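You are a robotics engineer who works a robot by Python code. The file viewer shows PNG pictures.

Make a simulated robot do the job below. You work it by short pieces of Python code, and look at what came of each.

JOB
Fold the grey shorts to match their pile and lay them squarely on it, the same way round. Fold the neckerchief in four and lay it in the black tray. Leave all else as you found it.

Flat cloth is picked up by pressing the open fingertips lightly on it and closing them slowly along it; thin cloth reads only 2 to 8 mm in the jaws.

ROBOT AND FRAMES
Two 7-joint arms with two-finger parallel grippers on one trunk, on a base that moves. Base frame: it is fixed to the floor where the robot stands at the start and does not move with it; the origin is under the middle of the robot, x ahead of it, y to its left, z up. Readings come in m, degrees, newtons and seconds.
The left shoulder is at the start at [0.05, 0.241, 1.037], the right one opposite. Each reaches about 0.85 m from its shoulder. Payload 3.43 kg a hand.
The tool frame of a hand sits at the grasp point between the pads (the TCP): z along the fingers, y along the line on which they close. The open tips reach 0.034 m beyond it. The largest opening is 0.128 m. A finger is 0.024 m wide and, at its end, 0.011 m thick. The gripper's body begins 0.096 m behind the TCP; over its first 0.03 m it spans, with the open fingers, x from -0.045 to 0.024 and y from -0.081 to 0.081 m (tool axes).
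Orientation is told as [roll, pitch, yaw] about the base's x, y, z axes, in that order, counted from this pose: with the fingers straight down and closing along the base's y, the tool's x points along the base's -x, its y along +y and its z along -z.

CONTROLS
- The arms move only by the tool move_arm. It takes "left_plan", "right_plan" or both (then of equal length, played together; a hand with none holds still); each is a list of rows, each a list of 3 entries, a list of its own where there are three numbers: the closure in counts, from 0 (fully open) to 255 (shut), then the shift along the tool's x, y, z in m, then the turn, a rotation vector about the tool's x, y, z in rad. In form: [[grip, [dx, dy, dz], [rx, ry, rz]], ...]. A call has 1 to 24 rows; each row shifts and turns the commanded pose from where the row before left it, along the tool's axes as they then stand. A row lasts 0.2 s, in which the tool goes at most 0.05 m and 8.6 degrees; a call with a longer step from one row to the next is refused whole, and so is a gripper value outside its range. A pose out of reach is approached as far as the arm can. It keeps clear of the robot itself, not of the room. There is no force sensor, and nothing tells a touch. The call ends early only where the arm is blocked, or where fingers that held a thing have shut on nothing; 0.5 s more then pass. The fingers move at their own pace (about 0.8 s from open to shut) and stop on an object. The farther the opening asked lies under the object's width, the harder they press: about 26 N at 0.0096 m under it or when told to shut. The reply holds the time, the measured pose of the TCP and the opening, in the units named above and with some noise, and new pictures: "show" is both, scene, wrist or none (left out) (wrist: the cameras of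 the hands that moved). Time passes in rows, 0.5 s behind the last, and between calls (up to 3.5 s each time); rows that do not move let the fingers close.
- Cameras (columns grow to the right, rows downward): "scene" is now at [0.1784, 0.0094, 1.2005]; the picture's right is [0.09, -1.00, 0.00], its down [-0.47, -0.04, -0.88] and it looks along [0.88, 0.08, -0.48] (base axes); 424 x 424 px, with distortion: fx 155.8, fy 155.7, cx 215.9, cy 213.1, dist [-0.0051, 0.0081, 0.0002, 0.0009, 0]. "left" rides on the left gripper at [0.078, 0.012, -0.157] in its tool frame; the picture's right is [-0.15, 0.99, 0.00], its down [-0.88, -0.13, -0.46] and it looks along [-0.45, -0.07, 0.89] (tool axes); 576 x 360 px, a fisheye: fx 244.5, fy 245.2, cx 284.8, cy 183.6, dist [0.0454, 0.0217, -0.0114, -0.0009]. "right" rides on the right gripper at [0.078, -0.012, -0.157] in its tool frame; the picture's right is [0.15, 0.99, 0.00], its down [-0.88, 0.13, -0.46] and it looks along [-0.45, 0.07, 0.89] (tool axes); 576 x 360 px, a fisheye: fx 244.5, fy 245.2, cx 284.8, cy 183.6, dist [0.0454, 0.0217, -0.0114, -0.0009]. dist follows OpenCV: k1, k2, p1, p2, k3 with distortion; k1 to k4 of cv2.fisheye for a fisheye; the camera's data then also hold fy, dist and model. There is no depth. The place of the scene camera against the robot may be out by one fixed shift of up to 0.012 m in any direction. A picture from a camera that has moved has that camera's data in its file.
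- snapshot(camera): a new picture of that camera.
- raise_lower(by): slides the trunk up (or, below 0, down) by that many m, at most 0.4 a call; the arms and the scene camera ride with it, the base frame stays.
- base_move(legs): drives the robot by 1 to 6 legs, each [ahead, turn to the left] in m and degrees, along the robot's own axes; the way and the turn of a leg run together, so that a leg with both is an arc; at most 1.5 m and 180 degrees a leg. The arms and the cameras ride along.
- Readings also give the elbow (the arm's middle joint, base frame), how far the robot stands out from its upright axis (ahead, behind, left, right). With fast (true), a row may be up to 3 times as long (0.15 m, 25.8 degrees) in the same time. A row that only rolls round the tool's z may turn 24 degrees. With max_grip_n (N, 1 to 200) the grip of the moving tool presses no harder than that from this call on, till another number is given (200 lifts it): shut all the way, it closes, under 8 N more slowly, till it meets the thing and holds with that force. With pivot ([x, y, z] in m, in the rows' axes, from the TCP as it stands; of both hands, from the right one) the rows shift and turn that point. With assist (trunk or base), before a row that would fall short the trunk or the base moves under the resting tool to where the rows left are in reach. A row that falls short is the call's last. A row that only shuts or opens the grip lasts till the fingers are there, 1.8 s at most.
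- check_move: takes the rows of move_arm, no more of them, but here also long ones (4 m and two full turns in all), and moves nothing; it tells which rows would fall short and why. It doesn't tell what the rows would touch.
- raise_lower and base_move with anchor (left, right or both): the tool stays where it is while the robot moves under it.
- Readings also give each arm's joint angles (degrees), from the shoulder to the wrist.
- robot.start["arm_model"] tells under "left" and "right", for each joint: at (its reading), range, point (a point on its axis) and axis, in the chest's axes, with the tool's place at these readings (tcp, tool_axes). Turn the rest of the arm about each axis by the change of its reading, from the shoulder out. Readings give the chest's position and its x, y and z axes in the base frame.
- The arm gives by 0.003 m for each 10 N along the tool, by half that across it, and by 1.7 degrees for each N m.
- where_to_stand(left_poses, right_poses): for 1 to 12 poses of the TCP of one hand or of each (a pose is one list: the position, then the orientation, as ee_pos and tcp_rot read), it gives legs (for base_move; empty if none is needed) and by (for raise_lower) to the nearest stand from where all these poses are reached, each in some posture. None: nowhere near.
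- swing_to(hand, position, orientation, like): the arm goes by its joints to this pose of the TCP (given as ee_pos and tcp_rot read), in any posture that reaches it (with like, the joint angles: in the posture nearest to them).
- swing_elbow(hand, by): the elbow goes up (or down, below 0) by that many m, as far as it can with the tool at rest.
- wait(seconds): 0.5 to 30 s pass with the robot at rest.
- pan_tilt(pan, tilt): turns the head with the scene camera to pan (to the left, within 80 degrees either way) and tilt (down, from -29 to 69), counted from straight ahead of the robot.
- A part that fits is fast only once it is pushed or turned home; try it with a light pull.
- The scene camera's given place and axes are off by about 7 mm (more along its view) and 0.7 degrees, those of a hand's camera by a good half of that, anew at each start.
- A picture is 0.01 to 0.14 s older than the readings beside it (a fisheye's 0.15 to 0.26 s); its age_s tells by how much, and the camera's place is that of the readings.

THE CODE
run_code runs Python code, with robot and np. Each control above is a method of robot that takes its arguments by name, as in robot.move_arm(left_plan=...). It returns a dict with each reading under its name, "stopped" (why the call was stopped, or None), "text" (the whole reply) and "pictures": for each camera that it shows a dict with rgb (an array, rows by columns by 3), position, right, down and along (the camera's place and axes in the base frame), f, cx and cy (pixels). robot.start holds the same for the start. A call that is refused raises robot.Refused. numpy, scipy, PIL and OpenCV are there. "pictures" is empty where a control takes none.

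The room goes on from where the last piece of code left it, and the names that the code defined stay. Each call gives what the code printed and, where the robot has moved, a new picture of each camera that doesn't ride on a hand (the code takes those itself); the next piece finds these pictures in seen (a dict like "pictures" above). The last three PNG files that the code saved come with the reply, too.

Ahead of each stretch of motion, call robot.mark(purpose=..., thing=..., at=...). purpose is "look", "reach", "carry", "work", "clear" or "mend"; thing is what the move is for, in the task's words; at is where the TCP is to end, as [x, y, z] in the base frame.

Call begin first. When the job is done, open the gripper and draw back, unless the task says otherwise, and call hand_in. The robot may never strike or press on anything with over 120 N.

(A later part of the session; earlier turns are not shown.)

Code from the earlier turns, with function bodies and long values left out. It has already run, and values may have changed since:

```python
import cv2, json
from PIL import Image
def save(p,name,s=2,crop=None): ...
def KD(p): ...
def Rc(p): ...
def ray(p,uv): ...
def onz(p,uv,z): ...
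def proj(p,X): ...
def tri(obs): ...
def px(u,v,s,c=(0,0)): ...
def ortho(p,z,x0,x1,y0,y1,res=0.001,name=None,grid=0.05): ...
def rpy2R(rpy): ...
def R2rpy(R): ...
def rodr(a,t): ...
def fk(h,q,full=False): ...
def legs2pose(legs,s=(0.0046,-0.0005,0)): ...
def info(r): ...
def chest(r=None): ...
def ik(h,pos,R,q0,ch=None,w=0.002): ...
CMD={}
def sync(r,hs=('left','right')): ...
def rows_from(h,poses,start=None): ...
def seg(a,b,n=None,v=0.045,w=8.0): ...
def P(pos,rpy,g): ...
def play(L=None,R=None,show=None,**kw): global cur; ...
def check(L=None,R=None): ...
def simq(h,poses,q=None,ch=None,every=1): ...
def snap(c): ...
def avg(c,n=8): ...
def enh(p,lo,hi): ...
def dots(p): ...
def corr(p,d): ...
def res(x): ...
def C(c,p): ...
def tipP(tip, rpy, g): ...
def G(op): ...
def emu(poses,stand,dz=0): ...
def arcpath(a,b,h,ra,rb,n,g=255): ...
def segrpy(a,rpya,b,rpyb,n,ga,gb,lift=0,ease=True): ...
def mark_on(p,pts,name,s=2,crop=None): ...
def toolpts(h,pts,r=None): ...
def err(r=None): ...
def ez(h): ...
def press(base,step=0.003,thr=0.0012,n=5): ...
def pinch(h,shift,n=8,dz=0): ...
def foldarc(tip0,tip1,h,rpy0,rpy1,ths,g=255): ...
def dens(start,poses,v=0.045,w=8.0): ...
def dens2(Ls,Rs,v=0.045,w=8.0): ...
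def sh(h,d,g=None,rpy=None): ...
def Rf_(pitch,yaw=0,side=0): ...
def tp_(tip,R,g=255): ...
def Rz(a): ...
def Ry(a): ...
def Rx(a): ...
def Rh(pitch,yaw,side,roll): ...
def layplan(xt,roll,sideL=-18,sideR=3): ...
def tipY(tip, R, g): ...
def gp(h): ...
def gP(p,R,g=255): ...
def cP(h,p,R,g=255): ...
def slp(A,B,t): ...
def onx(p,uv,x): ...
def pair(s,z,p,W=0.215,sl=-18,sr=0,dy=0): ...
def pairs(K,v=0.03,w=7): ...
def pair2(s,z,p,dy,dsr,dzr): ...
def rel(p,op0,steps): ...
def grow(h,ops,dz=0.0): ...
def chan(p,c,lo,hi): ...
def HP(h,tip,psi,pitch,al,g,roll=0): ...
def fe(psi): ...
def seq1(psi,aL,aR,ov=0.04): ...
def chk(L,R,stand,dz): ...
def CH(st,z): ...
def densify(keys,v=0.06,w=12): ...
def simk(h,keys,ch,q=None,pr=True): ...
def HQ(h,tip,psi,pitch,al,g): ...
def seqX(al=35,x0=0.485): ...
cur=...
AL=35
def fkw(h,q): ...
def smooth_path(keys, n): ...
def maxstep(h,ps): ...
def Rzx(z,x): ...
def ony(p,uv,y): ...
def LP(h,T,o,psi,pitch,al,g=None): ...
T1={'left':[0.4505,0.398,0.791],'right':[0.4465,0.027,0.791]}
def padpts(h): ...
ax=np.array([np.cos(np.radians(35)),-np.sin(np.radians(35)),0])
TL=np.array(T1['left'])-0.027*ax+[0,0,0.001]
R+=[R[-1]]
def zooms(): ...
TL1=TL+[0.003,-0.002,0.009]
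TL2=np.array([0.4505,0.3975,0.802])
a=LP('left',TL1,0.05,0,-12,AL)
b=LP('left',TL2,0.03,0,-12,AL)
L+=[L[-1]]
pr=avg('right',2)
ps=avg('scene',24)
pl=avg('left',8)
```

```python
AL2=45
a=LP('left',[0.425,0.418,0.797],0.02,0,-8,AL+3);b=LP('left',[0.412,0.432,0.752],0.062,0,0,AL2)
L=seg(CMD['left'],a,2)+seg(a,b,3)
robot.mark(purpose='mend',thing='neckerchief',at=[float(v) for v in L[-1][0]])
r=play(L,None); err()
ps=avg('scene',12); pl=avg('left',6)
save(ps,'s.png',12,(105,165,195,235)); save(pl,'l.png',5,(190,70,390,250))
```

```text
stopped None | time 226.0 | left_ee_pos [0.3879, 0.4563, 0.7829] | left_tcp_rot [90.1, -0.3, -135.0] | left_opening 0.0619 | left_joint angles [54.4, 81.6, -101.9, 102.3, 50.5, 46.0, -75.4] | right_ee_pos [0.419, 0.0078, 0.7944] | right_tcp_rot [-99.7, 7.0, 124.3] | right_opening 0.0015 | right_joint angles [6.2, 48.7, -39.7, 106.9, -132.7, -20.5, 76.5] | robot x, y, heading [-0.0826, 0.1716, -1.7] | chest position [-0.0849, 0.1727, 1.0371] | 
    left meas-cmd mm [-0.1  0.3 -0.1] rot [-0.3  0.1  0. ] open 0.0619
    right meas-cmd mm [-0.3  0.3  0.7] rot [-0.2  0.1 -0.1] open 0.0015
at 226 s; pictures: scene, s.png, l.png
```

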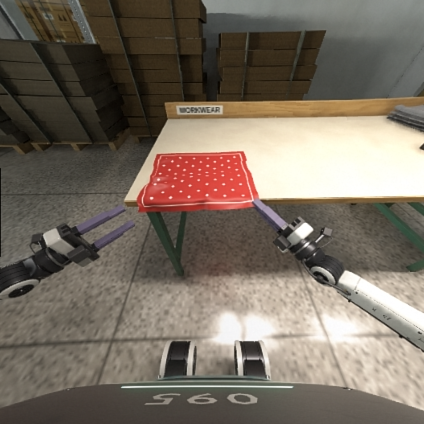

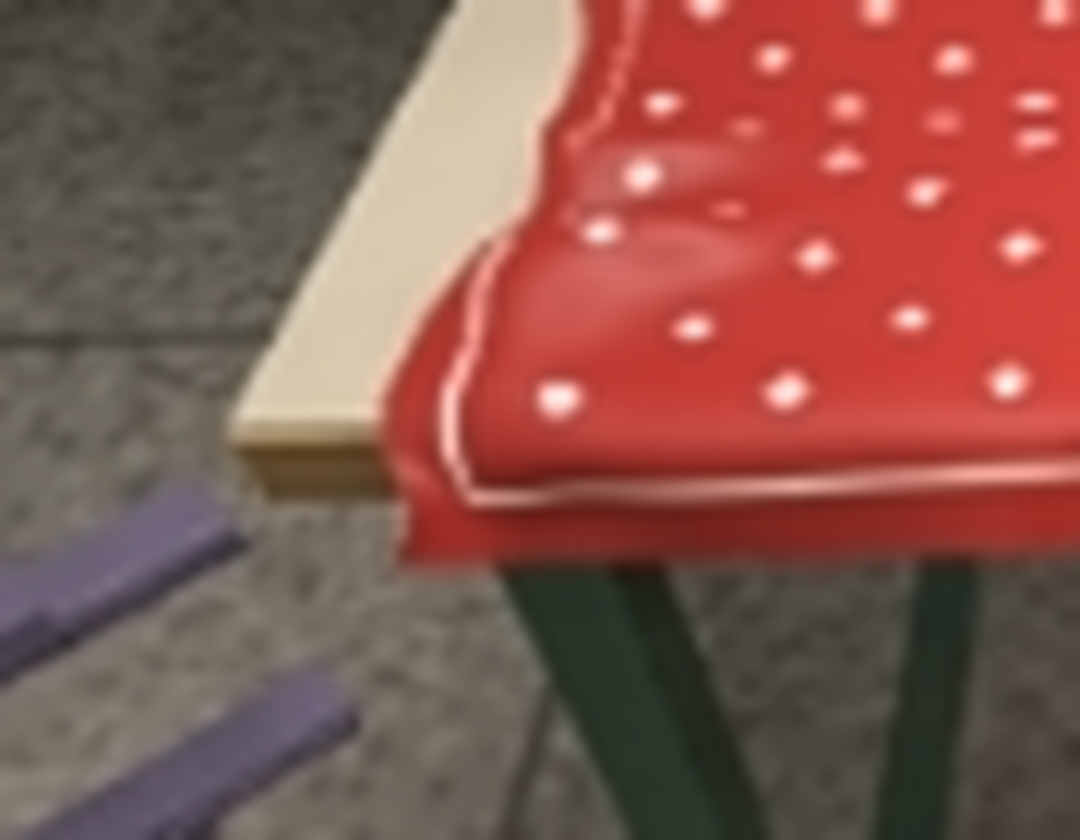

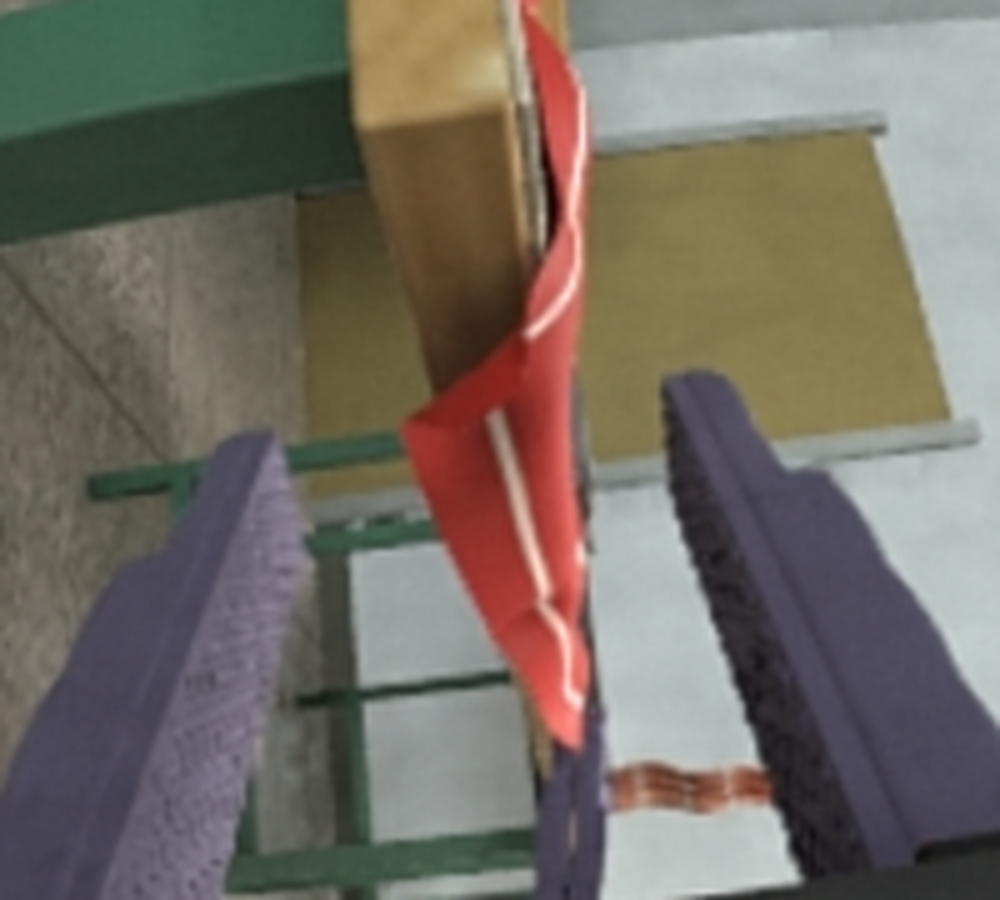

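```python
pc=C('scene',ps);c1=(190,70);c2=(105,165)
print('corner',tri([(pl,px(402,428,5,c1)),(pc,px(403,562,12,c2))]))
print('kink',tri([(pl,px(522,335,5,c1)),(pc,px(400,470,12,c2))]))
print('table top corner',tri([(pl,px(508,100,5,c1)),(pc,px(232,432,12,c2))]))
print('table bottom corner',tri([(pl,px(358,132,5,c1)),(pc,px(265,497,12,c2))]))
print('low tip outer',tri([(pl,px(272,430,5,c1)),(pc,px(322,662,12,c2))]), padpts('left')[4].round(4))
print('up tip outer',tri([(pl,px(668,375,5,c1)),(pc,px(205,490,12,c2))]))
```

```text
corner (array([0.4352, 0.4131, 0.7733]), [0.0071, 0.0071])
kink (array([0.4513, 0.41  , 0.7967]), [0.0048, 0.0048])
table top corner (array([0.4677, 0.4607, 0.799 ]), [0.0035, 0.0035])
table bottom corner (array([0.4656, 0.4616, 0.774 ]), [0.0042, 0.0042])
low tip outer (array([0.4223, 0.4413, 0.7519]), [0.0033, 0.0033]) [0.4204 0.4406 0.7519]
up tip outer (array([0.4226, 0.4419, 0.8198]), [0.0045, 0.0045])
at 226 s; pictures: none, as the robot has not moved
```

```python
print(ony(pl,[px(402,428,5,c1)],0.416))
AL2=60;Ta=np.array([0.4486,0.388,0.754])
a=LP('left',Ta,0.062,0,0,AL2)
L=seg(CMD['left'],a,4)
for dx,z in [(0,0.762),(-0.003,0.769),(-0.008,0.776),(-0.0125,0.784),(-0.015,0.792)]:
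    L.append(LP('left',[Ta[0]+dx,Ta[1],z],0.062,0,0,AL2))
c=check(L,None)
if 'every row' in c['text']:
    robot.mark(purpose='mend',thing='neckerchief',at=[float(v) for v in L[-1][0]])
    r=play(L,None); err()
    ps=avg('scene',12); pl=avg('left',6)
    save(ps,'s.png',12,(105,165,195,235)); save(pl,'l.png',5,(190,70,390,250))
```

```text
[[0.4285 0.416  0.7686]]
every row is in reach
stopped None | time 228.7 | left_ee_pos [0.4158, 0.4177, 0.8228] | left_tcp_rot [90.0, -0.1, -150.0] | left_opening 0.0619 | left_joint angles [68.2, 75.6, -104.5, 94.6, 28.9, 48.1, -50.1] | right_ee_pos [0.4191, 0.0077, 0.7945] | right_tcp_rot [-99.7, 7.0, 124.3] | right_opening 0.0015 | right_joint angles [6.2, 48.7, -39.8, 106.9, -132.7, -20.5, 76.5] | robot x, y, heading [-0.0826, 0.1716, -1.7] | chest position [-0.085, 0.1727, 1.0372] | 
    left meas-cmd mm [-0.8  0.3 -0.2] rot [-0.   0.1 -0. ] open 0.0619
    right meas-cmd mm [-0.2  0.2  0.8] rot [-0.2  0.1 -0.1] open 0.0015
at 229 s; pictures: scene, s.png, l.png
```

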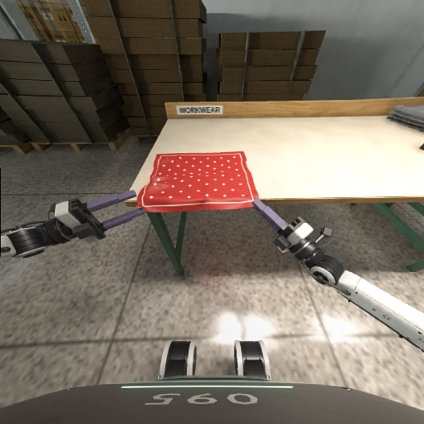

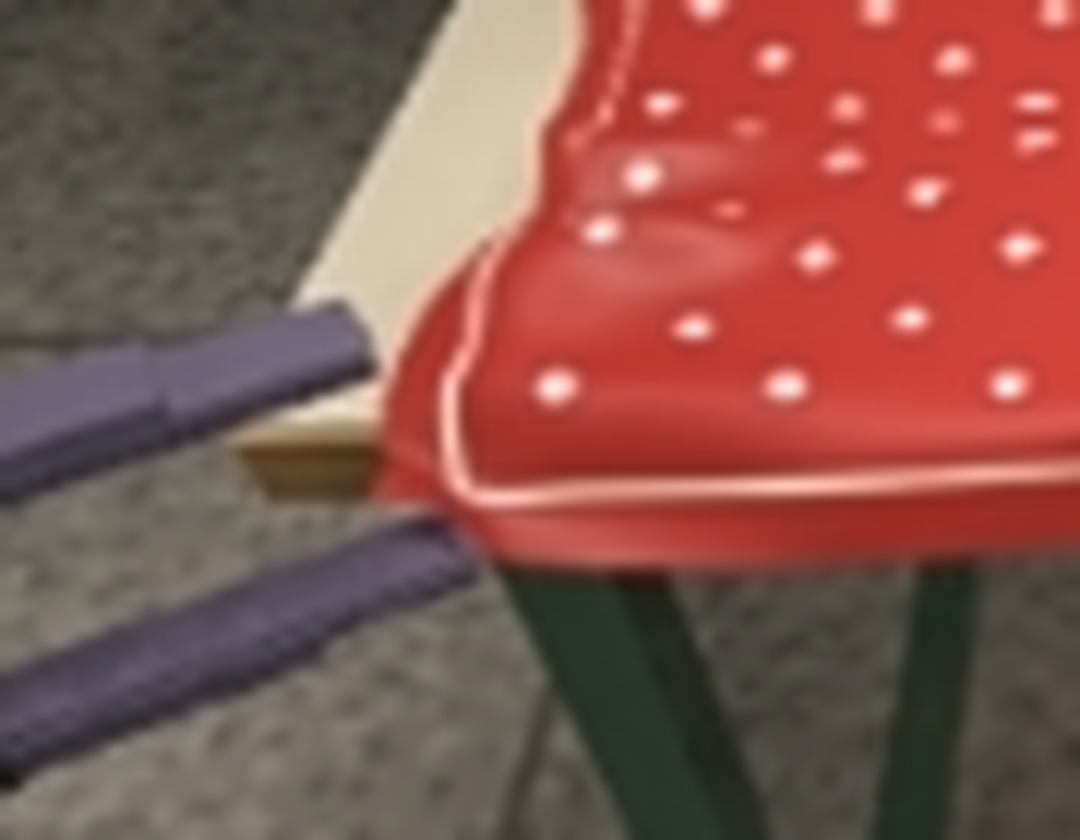

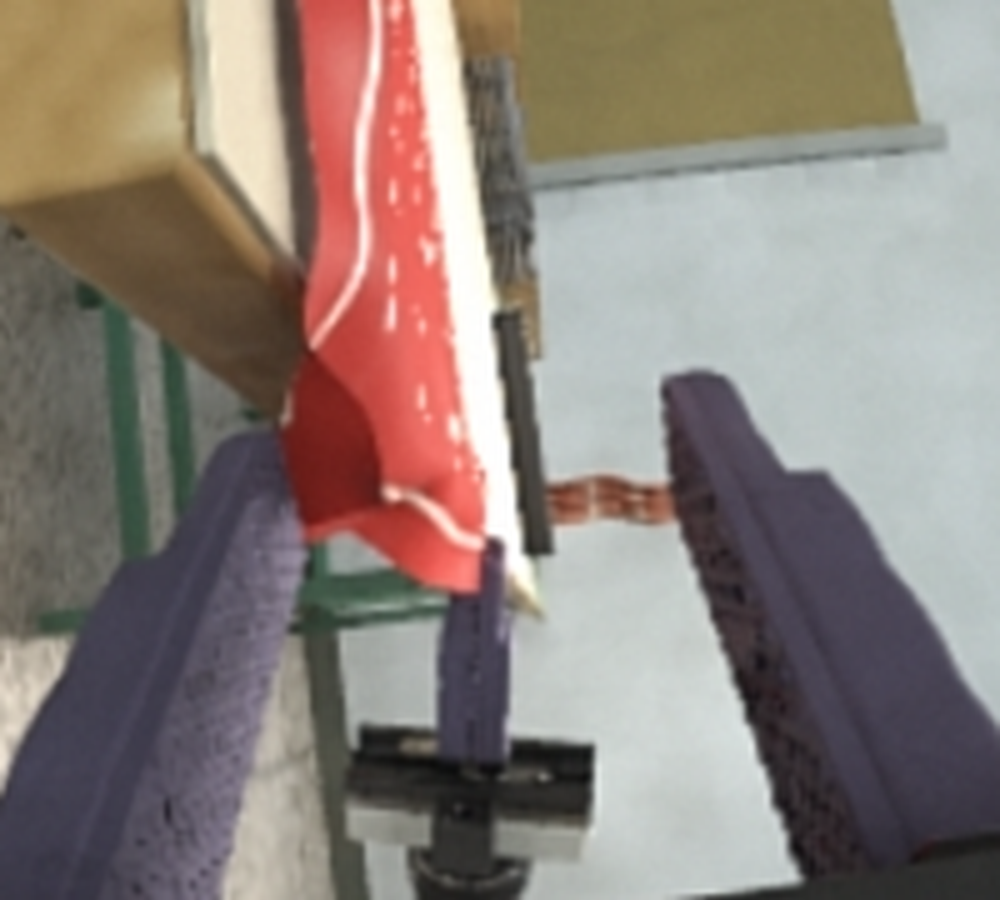

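```python
pc=C('scene',ps)
def intool(h,X):
    return (rpy2R(cur[h+'_tcp_rot']).T@(np.array(X)-np.array(cur[h+'_ee_pos']))).round(4)
X,res=tri([(pl,px(382,508,5,c1)),(pc,px(372,500,12,c2))]);print('corner',X,res,intool('left',X))
X,res=tri([(pl,px(286,425,5,c1)),(pc,px(480,500,12,c2))]);print('white corner',X,res,intool('left',X))
print(proj(pc,padpts('left')).round(1), [px(*a,12,c2) for a in [(478,580),(450,520)]])
pr=avg('right',8); save(pr,'r.png',5,(190,70,390,250))
save(enh(ps,0,220),'s.png',24,(122,190,162,225))
```

```text
corner [0.4277 0.407  0.8106] [0.0035, 0.0035] [ 0.005  -0.0122  0.0152]
white corner [0.4455 0.3899 0.7927] [0.0027, 0.0027] [ 0.0119 -0.0301  0.0389]
[[145.1 212.4]
 [142.  213.6]
 [138.8 214.9]
 [135.5 216.1]
 [143.2 207.8]
 [140.1 208.9]
 [136.9 210.1]
 [133.8 211.3]] [(144.375, 212.875), (142.04166666666666, 207.875)]
at 229 s; pictures: r.png, s.png
```

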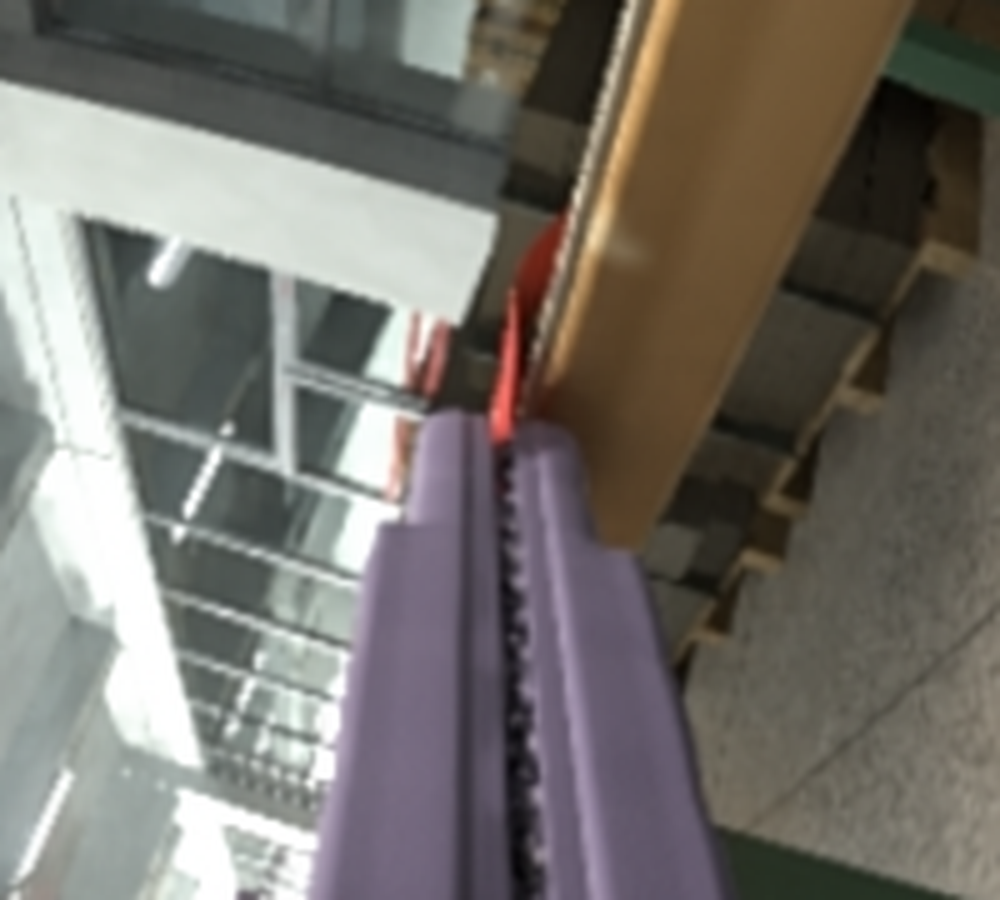

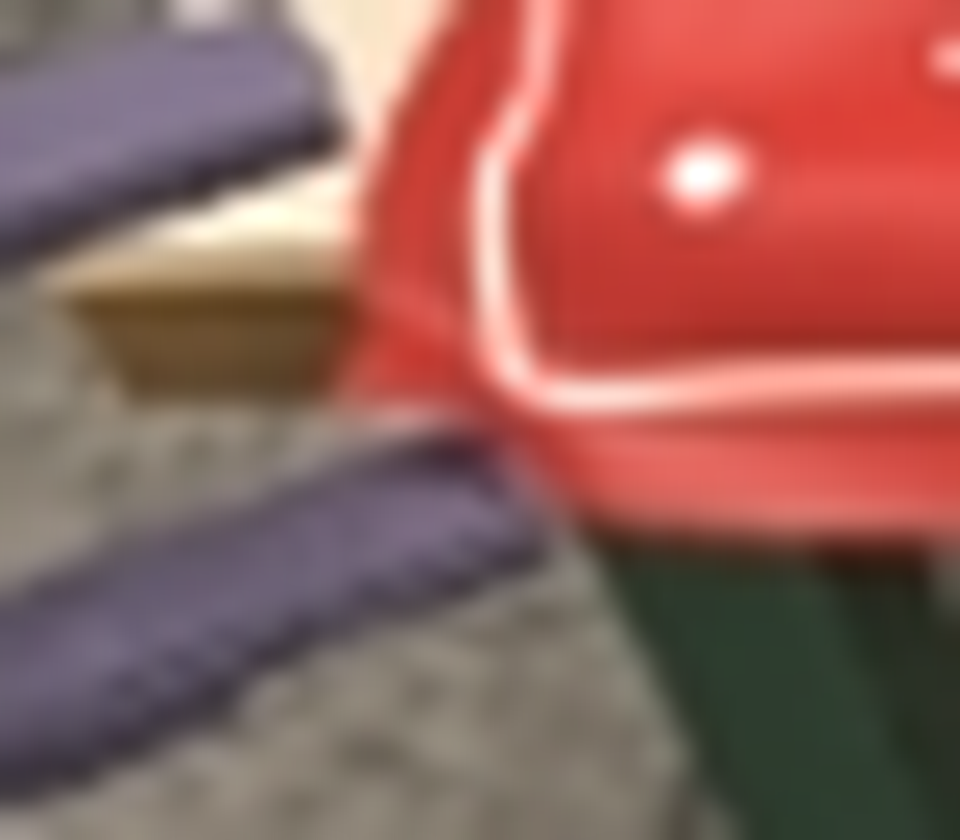

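```python
Tb=np.array([Ta[0]-0.015,Ta[1],0.792])
L=[LP('left',Tb+np.array([0.002*t,-0.002*t,0.005*t]),0.062*(1-t),0,0,AL2) for t in np.arange(1,7)/6];L+=[L[-1]]
robot.mark(purpose='reach',thing='neckerchief',at=[float(v) for v in L[-1][0]])
r=play(L,None); err()
ps=avg('scene',12); pl=avg('left',6)
save(ps,'s.png',12,(105,165,195,235)); save(pl,'l.png',5,(190,70,390,250))
```

```text
stopped None | time 230.3 | left_ee_pos [0.4188, 0.4158, 0.7965] | left_tcp_rot [90.1, 0.0, -150.0] | left_opening 0.0019 | left_joint angles [64.5, 72.2, -104.2, 90.5, 30.8, 50.4, -53.5] | right_ee_pos [0.419, 0.0078, 0.7944] | right_tcp_rot [-99.7, 7.0, 124.3] | right_opening 0.0015 | right_joint angles [6.2, 48.7, -39.8, 106.9, -132.7, -20.5, 76.5] | robot x, y, heading [-0.0826, 0.1716, -1.7] | chest position [-0.0849, 0.1727, 1.0372] | 
    left meas-cmd mm [ 0.2  0.4 -0.5] rot [-0.1 -0.  -0. ] open 0.0019
    right meas-cmd mm [-0.3  0.3  0.7] rot [-0.2  0.1 -0.1] open 0.0015
at 230 s; pictures: scene, s.png, l.png
```

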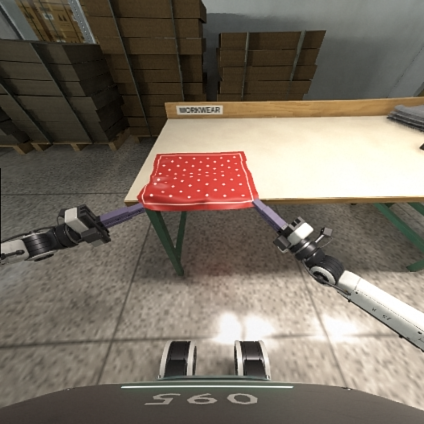

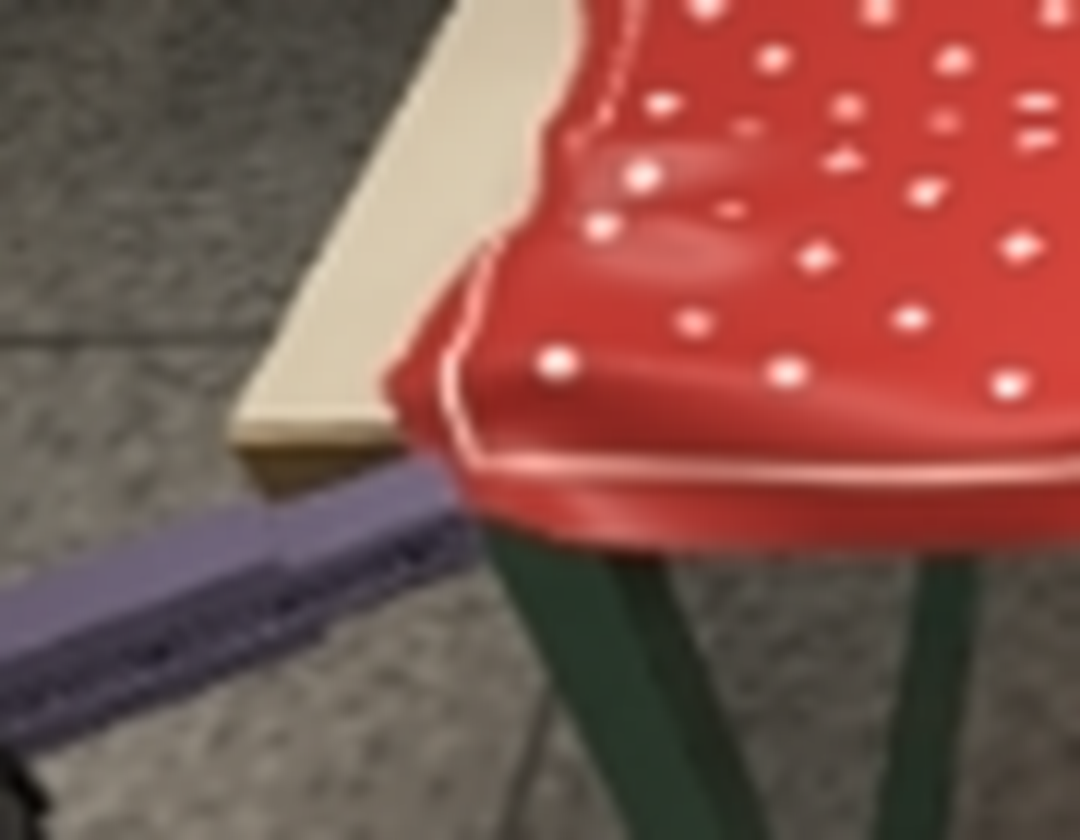

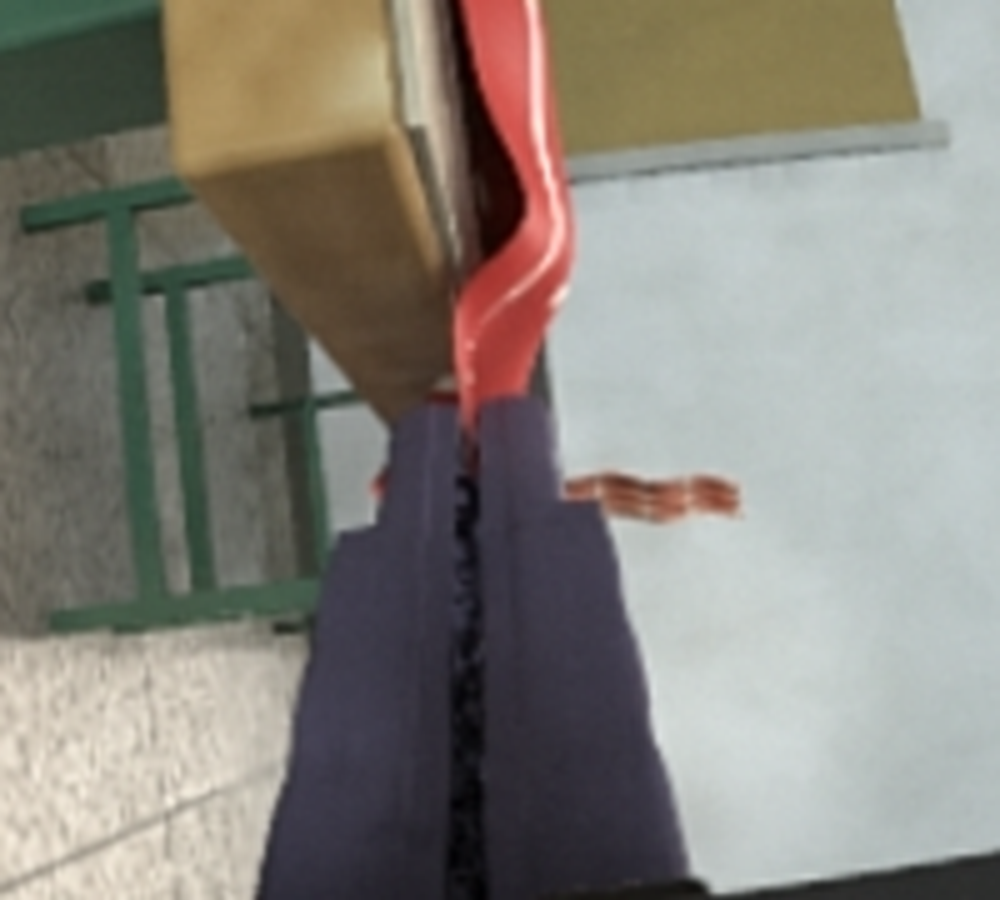

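```python
KT={'left':np.array([0.004,0,0.016]),'right':np.array([0,0,0.012])}
def KP(h,K,pitch,al,g=255,psi=0):
    p,R,_=HQ(h,[0,0,0],psi,pitch,al,0);return [np.array(K,float)-R@KT[h],R,g]
def Kof(h): return CMD[h][0]+CMD[h][1]@KT[h]
print(Kof('left'),Kof('right'))
YL,YR=0.408,0.002
n=18;L=[];R=[]
k0={h:Kof(h) for h in CMD}
for i in range(1,n+1):
    t=i/n;s=0.5-0.5*np.cos(np.pi*t);s=0.6*s+0.4*t
    z=0.797+(1.25-0.797)*s
    dx=0.085*np.sin(np.pi*min(1,s/0.9)*0.82)*min(1,(s/0.12))
    u=min(1,s/0.5)
    L.append(KP('left',[k0['left'][0]+dx,k0['left'][1]+(YL-k0['left'][1])*u,z],38*s,60-18*u))
    R.append(KP('right',[k0['right'][0]+dx,k0['right'][1]+(YR-k0['right'][1])*u,z],-12+50*s,35+3*u))
print(maxstep('left',L),maxstep('right',R));c=check(L,R)
if 'every row' in c['text']:
    robot.mark(purpose='work',thing='neckerchief',at=[float(v) for v in L[-1][0]])
    r=play(L,R); err()
    ps=avg('scene',4); pl=avg('left',2); pr=avg('right',2)
    save(ps,'s.png',2.5); save(pl,'l.png',1.5); save(pr,'r.png',1.5)
```

```text
[0.4300641  0.40358846 0.797     ] [0.42887246 0.01438132 0.79575315]
(np.float64(0.0347), np.float64(3.9)) (np.float64(0.0346), np.float64(3.7))
every row is in reach
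stopped None | time 234.5 | left_ee_pos [0.4636, 0.4154, 1.2587] | left_tcp_rot [60.0, -24.4, -125.5] | left_opening 0.0019 | left_joint angles [149.7, 54.0, -116.3, 74.5, -36.4, 64.1, 91.8] | right_ee_pos [0.4661, -0.0051, 1.2568] | right_tcp_rot [-58.4, -22.3, 121.9] | right_opening 0.0015 | right_joint angles [100.2, 31.7, -30.9, 77.9, -96.5, 93.7, 116.2] | robot x, y, heading [-0.0826, 0.1716, -1.7] | chest position [-0.085, 0.1726, 1.0365] | 
    left meas-cmd mm [-0.5 -0.3 -0.3] rot [-0.1 -0.1 -0.1] open 0.0019
    right meas-cmd mm [-0.9  0.3  1. ] rot [ 0.  -0.   0.3] open 0.0015
at 235 s; pictures: scene, s.png, l.png, r.png
```

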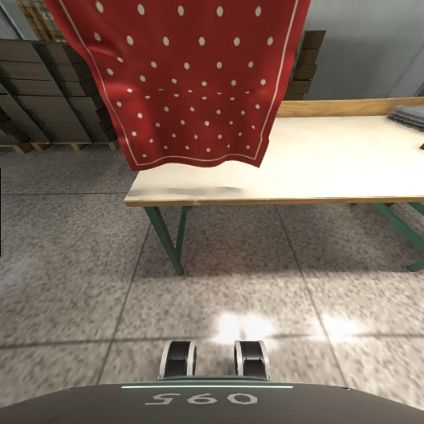

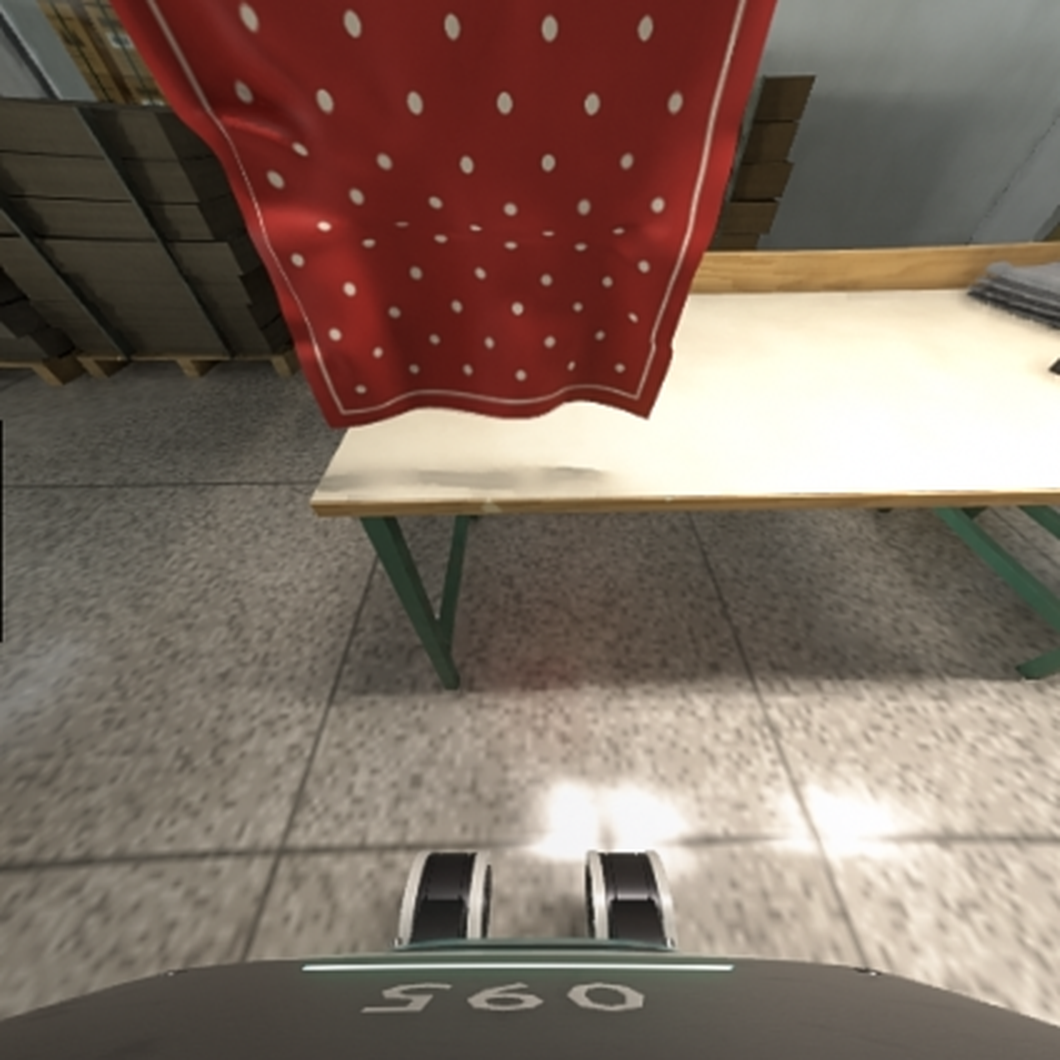

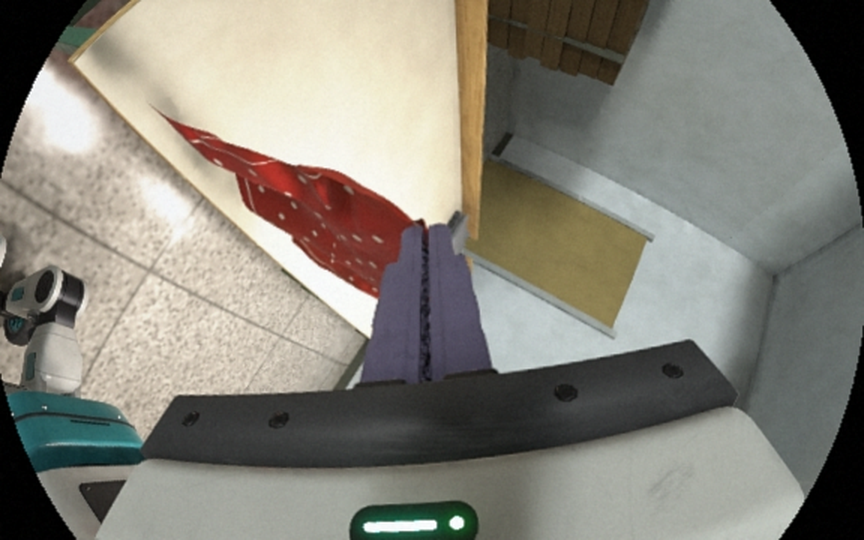

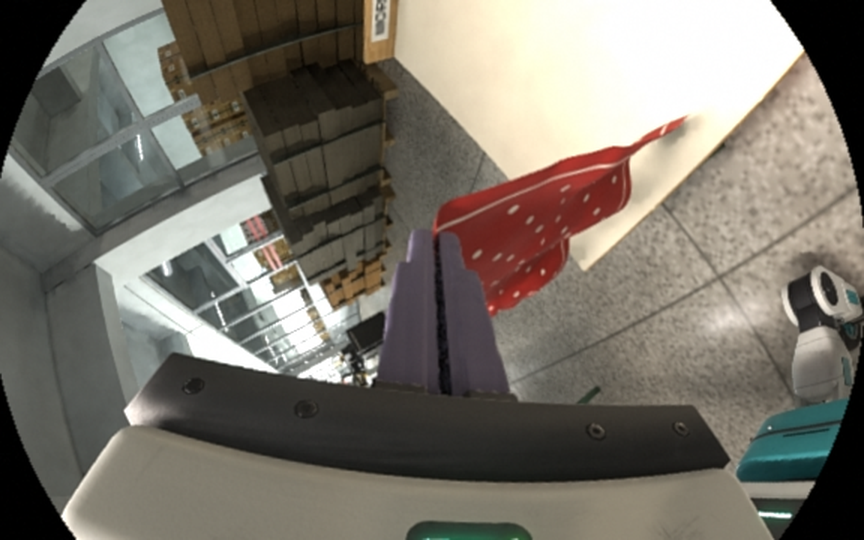

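```python
ps=avg('scene',16); pc=C('scene',ps); pl=avg('left',4); pr=avg('right',4)
def orthox(p,x,y0,y1,z0,z1,res=0.0005,name=None,grid=0.05):
    zs=np.arange(z1,z0,-res); ys=np.arange(y1,y0,-res)
    Y,Z=np.meshgrid(ys,zs)
    uv=proj(p,np.c_[np.full(Y.size,x),Y.ravel(),Z.ravel()]).astype(np.float32)
    im=cv2.remap(p['rgb'],uv[:,0].reshape(Y.shape),uv[:,1].reshape(Y.shape),cv2.INTER_CUBIC)
    for z in np.arange(np.ceil(z0/grid)*grid,z1,grid):
        r_=int(round((z1-z)/res)); cv2.putText(im,f'{z:.2f}',(2,r_+4),0,0.4,(0,0,255),1)
        for y in np.arange(np.ceil(y0/grid)*grid,y1,grid):
            cv2.drawMarker(im,(int(round((y1-y)/res)),r_),(0,160,255),cv2.MARKER_CROSS,5,1)
    for y in np.arange(np.ceil(y0/grid)*grid,y1,grid): cv2.putText(im,f'{y:.2f}',(int(round((y1-y)/res))-16,12),0,0.4,(0,0,255),1)
    if name: Image.fromarray(im).save(name)
print('LB',tri([(pl,px(148,102,1.5)),(pc,px(331,428,2.5))]),'RB',tri([(pr,px(692,113,1.5)),(pc,px(649,418,2.5))]))
orthox(enh(pc,0,200),0.495,-0.06,0.47,0.78,1.27,name='o1.png')
save(enh(pl,0,200),'l.png',6,(85,55,295,210)); save(enh(pr,0,200),'r.png',6,(275,60,475,220))
```

```text
LB (array([0.4829, 0.3999, 0.9035]), [0.0025, 0.0025]) RB (array([0.492 , 0.0188, 0.9013]), [0.0042, 0.0042])
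at 235 s; pictures: o1.png, l.png, r.png
```

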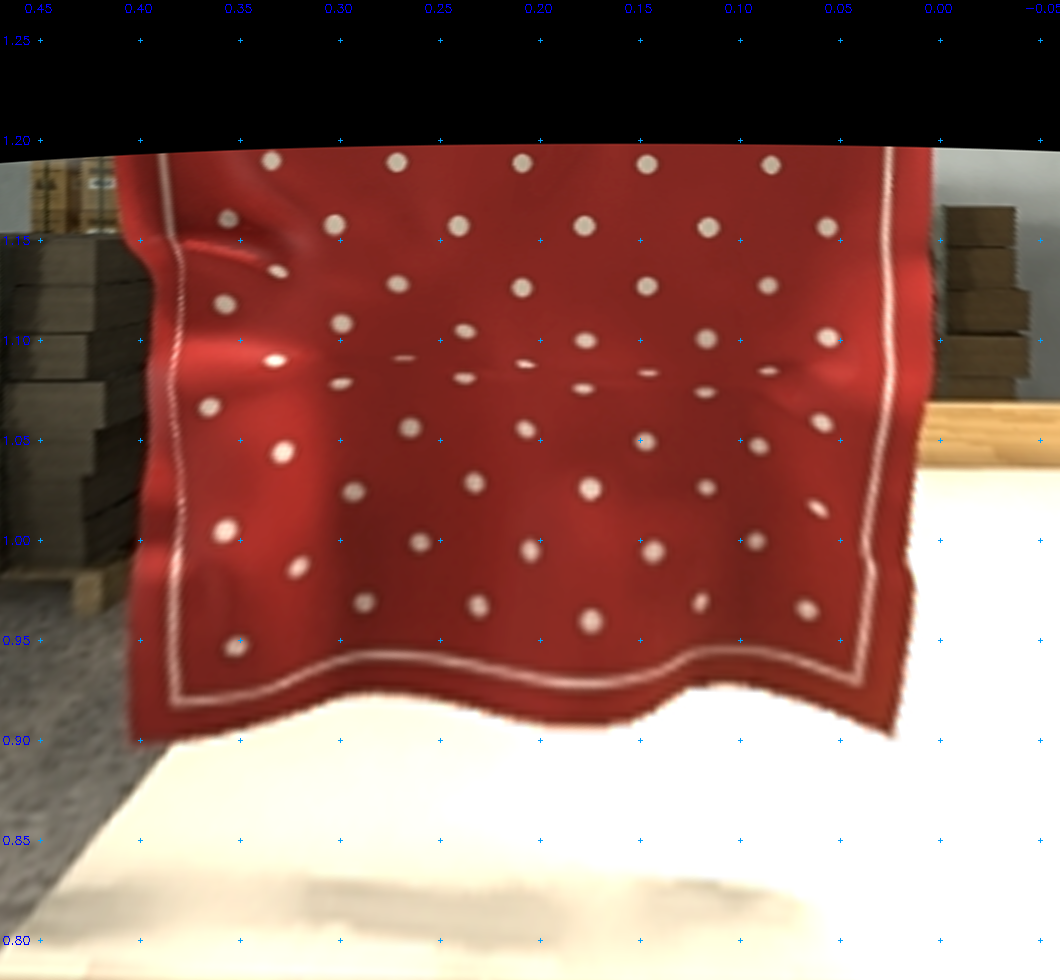

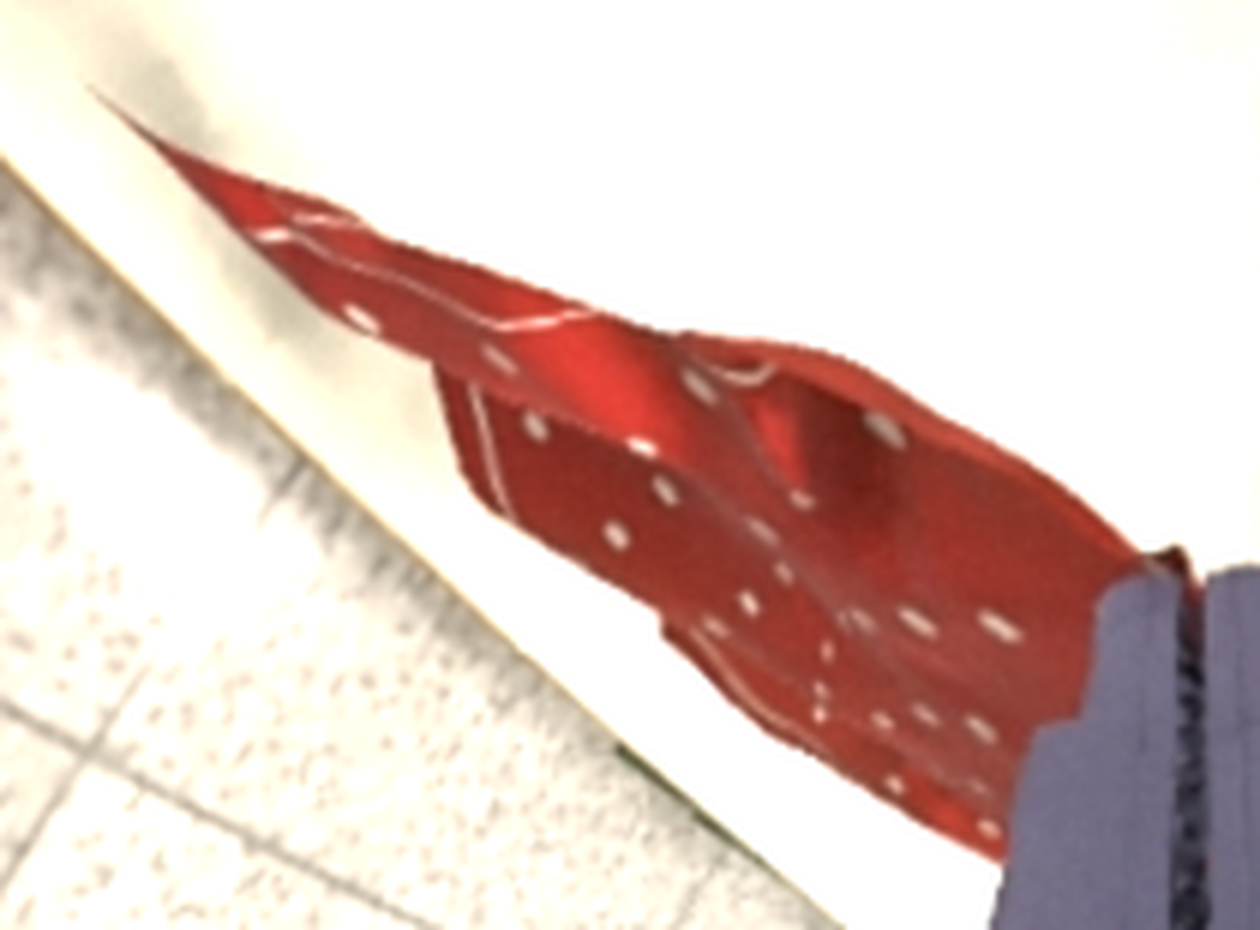

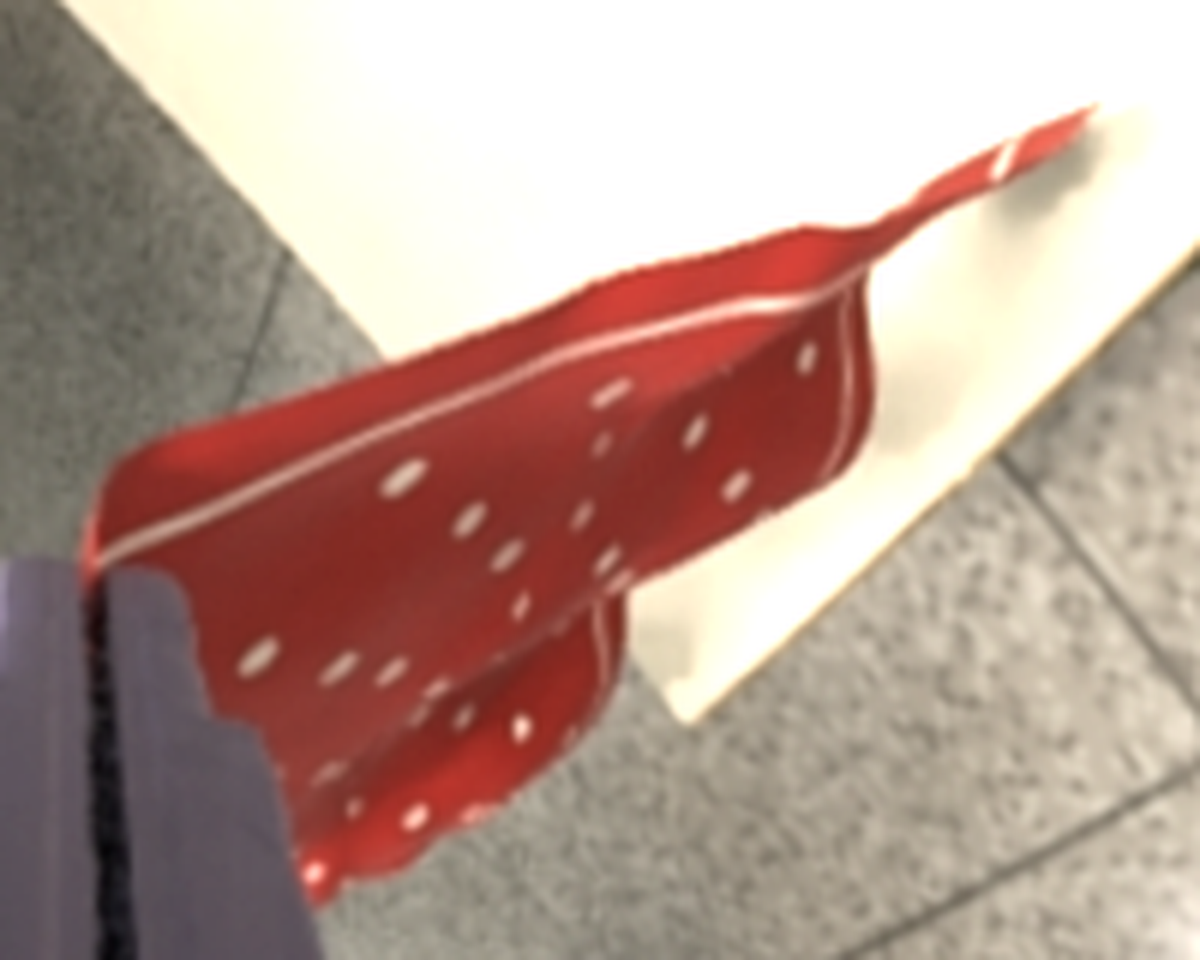

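```python
def spl(keys,n,ease=True):
    from scipy.interpolate import PchipInterpolator
    K=np.array(keys,float);d=np.r_[0,np.cumsum(np.linalg.norm(np.diff(K[:,:2],axis=0),axis=1))];d/=d[-1]
    f=PchipInterpolator(d,K);t=np.arange(1,n+1)/n
    if ease: t=0.5*t+0.5*(0.5-0.5*np.cos(np.pi*t))
    return f(t)
kx,kz=Kof('left')[0],Kof('left')[2]
keys=[[kx,kz,38],[0.435,1.19,38],[0.422,1.12,38],[0.435,1.092,38],[0.50,1.080,36],[0.553,1.055,34],[0.60,1.00,32],[0.635,0.948,30]]
pts=spl(keys,24)
L=[KP('left',[x,YL,z],p,42) for x,z,p in pts];R=[KP('right',[x,YR,z],p,38) for x,z,p in pts]
print(maxstep('left',L));c=check(L,R)
if 'every row' in c['text']:
    robot.mark(purpose='work',thing='neckerchief',at=[float(v) for v in L[-1][0]])
    r=play(L,R); err()
    ps=avg('scene',8); pl=avg('left',2); pr=avg('right',2)
    save(ps,'s.png',5,(90,70,320,240)); save(pl,'l.png',2); save(pr,'r.png',2)
```

```text
(np.float64(0.025), np.float64(0.9))
every row is in reach
stopped None | time 240.3 | left_ee_pos [0.6222, 0.4152, 0.9541] | left_tcp_rot [66.9, -19.7, -127.9] | left_opening 0.0019 | left_joint angles [97.5, 53.2, -101.9, 69.7, -28.8, 33.0, 49.7] | right_ee_pos [0.6259, -0.0052, 0.9539] | right_tcp_rot [-65.7, -17.9, 124.3] | right_opening 0.0015 | right_joint angles [61.1, 30.1, -32.8, 73.2, -103.4, 55.4, 83.7] | robot x, y, heading [-0.0826, 0.1716, -1.7] | chest position [-0.0851, 0.1727, 1.0376] | 
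    left meas-cmd mm [-0.2 -0.5 -1.2] rot [-0.2  0.   0.1] open 0.0019
    right meas-cmd mm [-0.9  0.2  1.2] rot [ 0.1 -0.1  0.2] open 0.0015
at 241 s; pictures: scene, s.png, l.png, r.png
```

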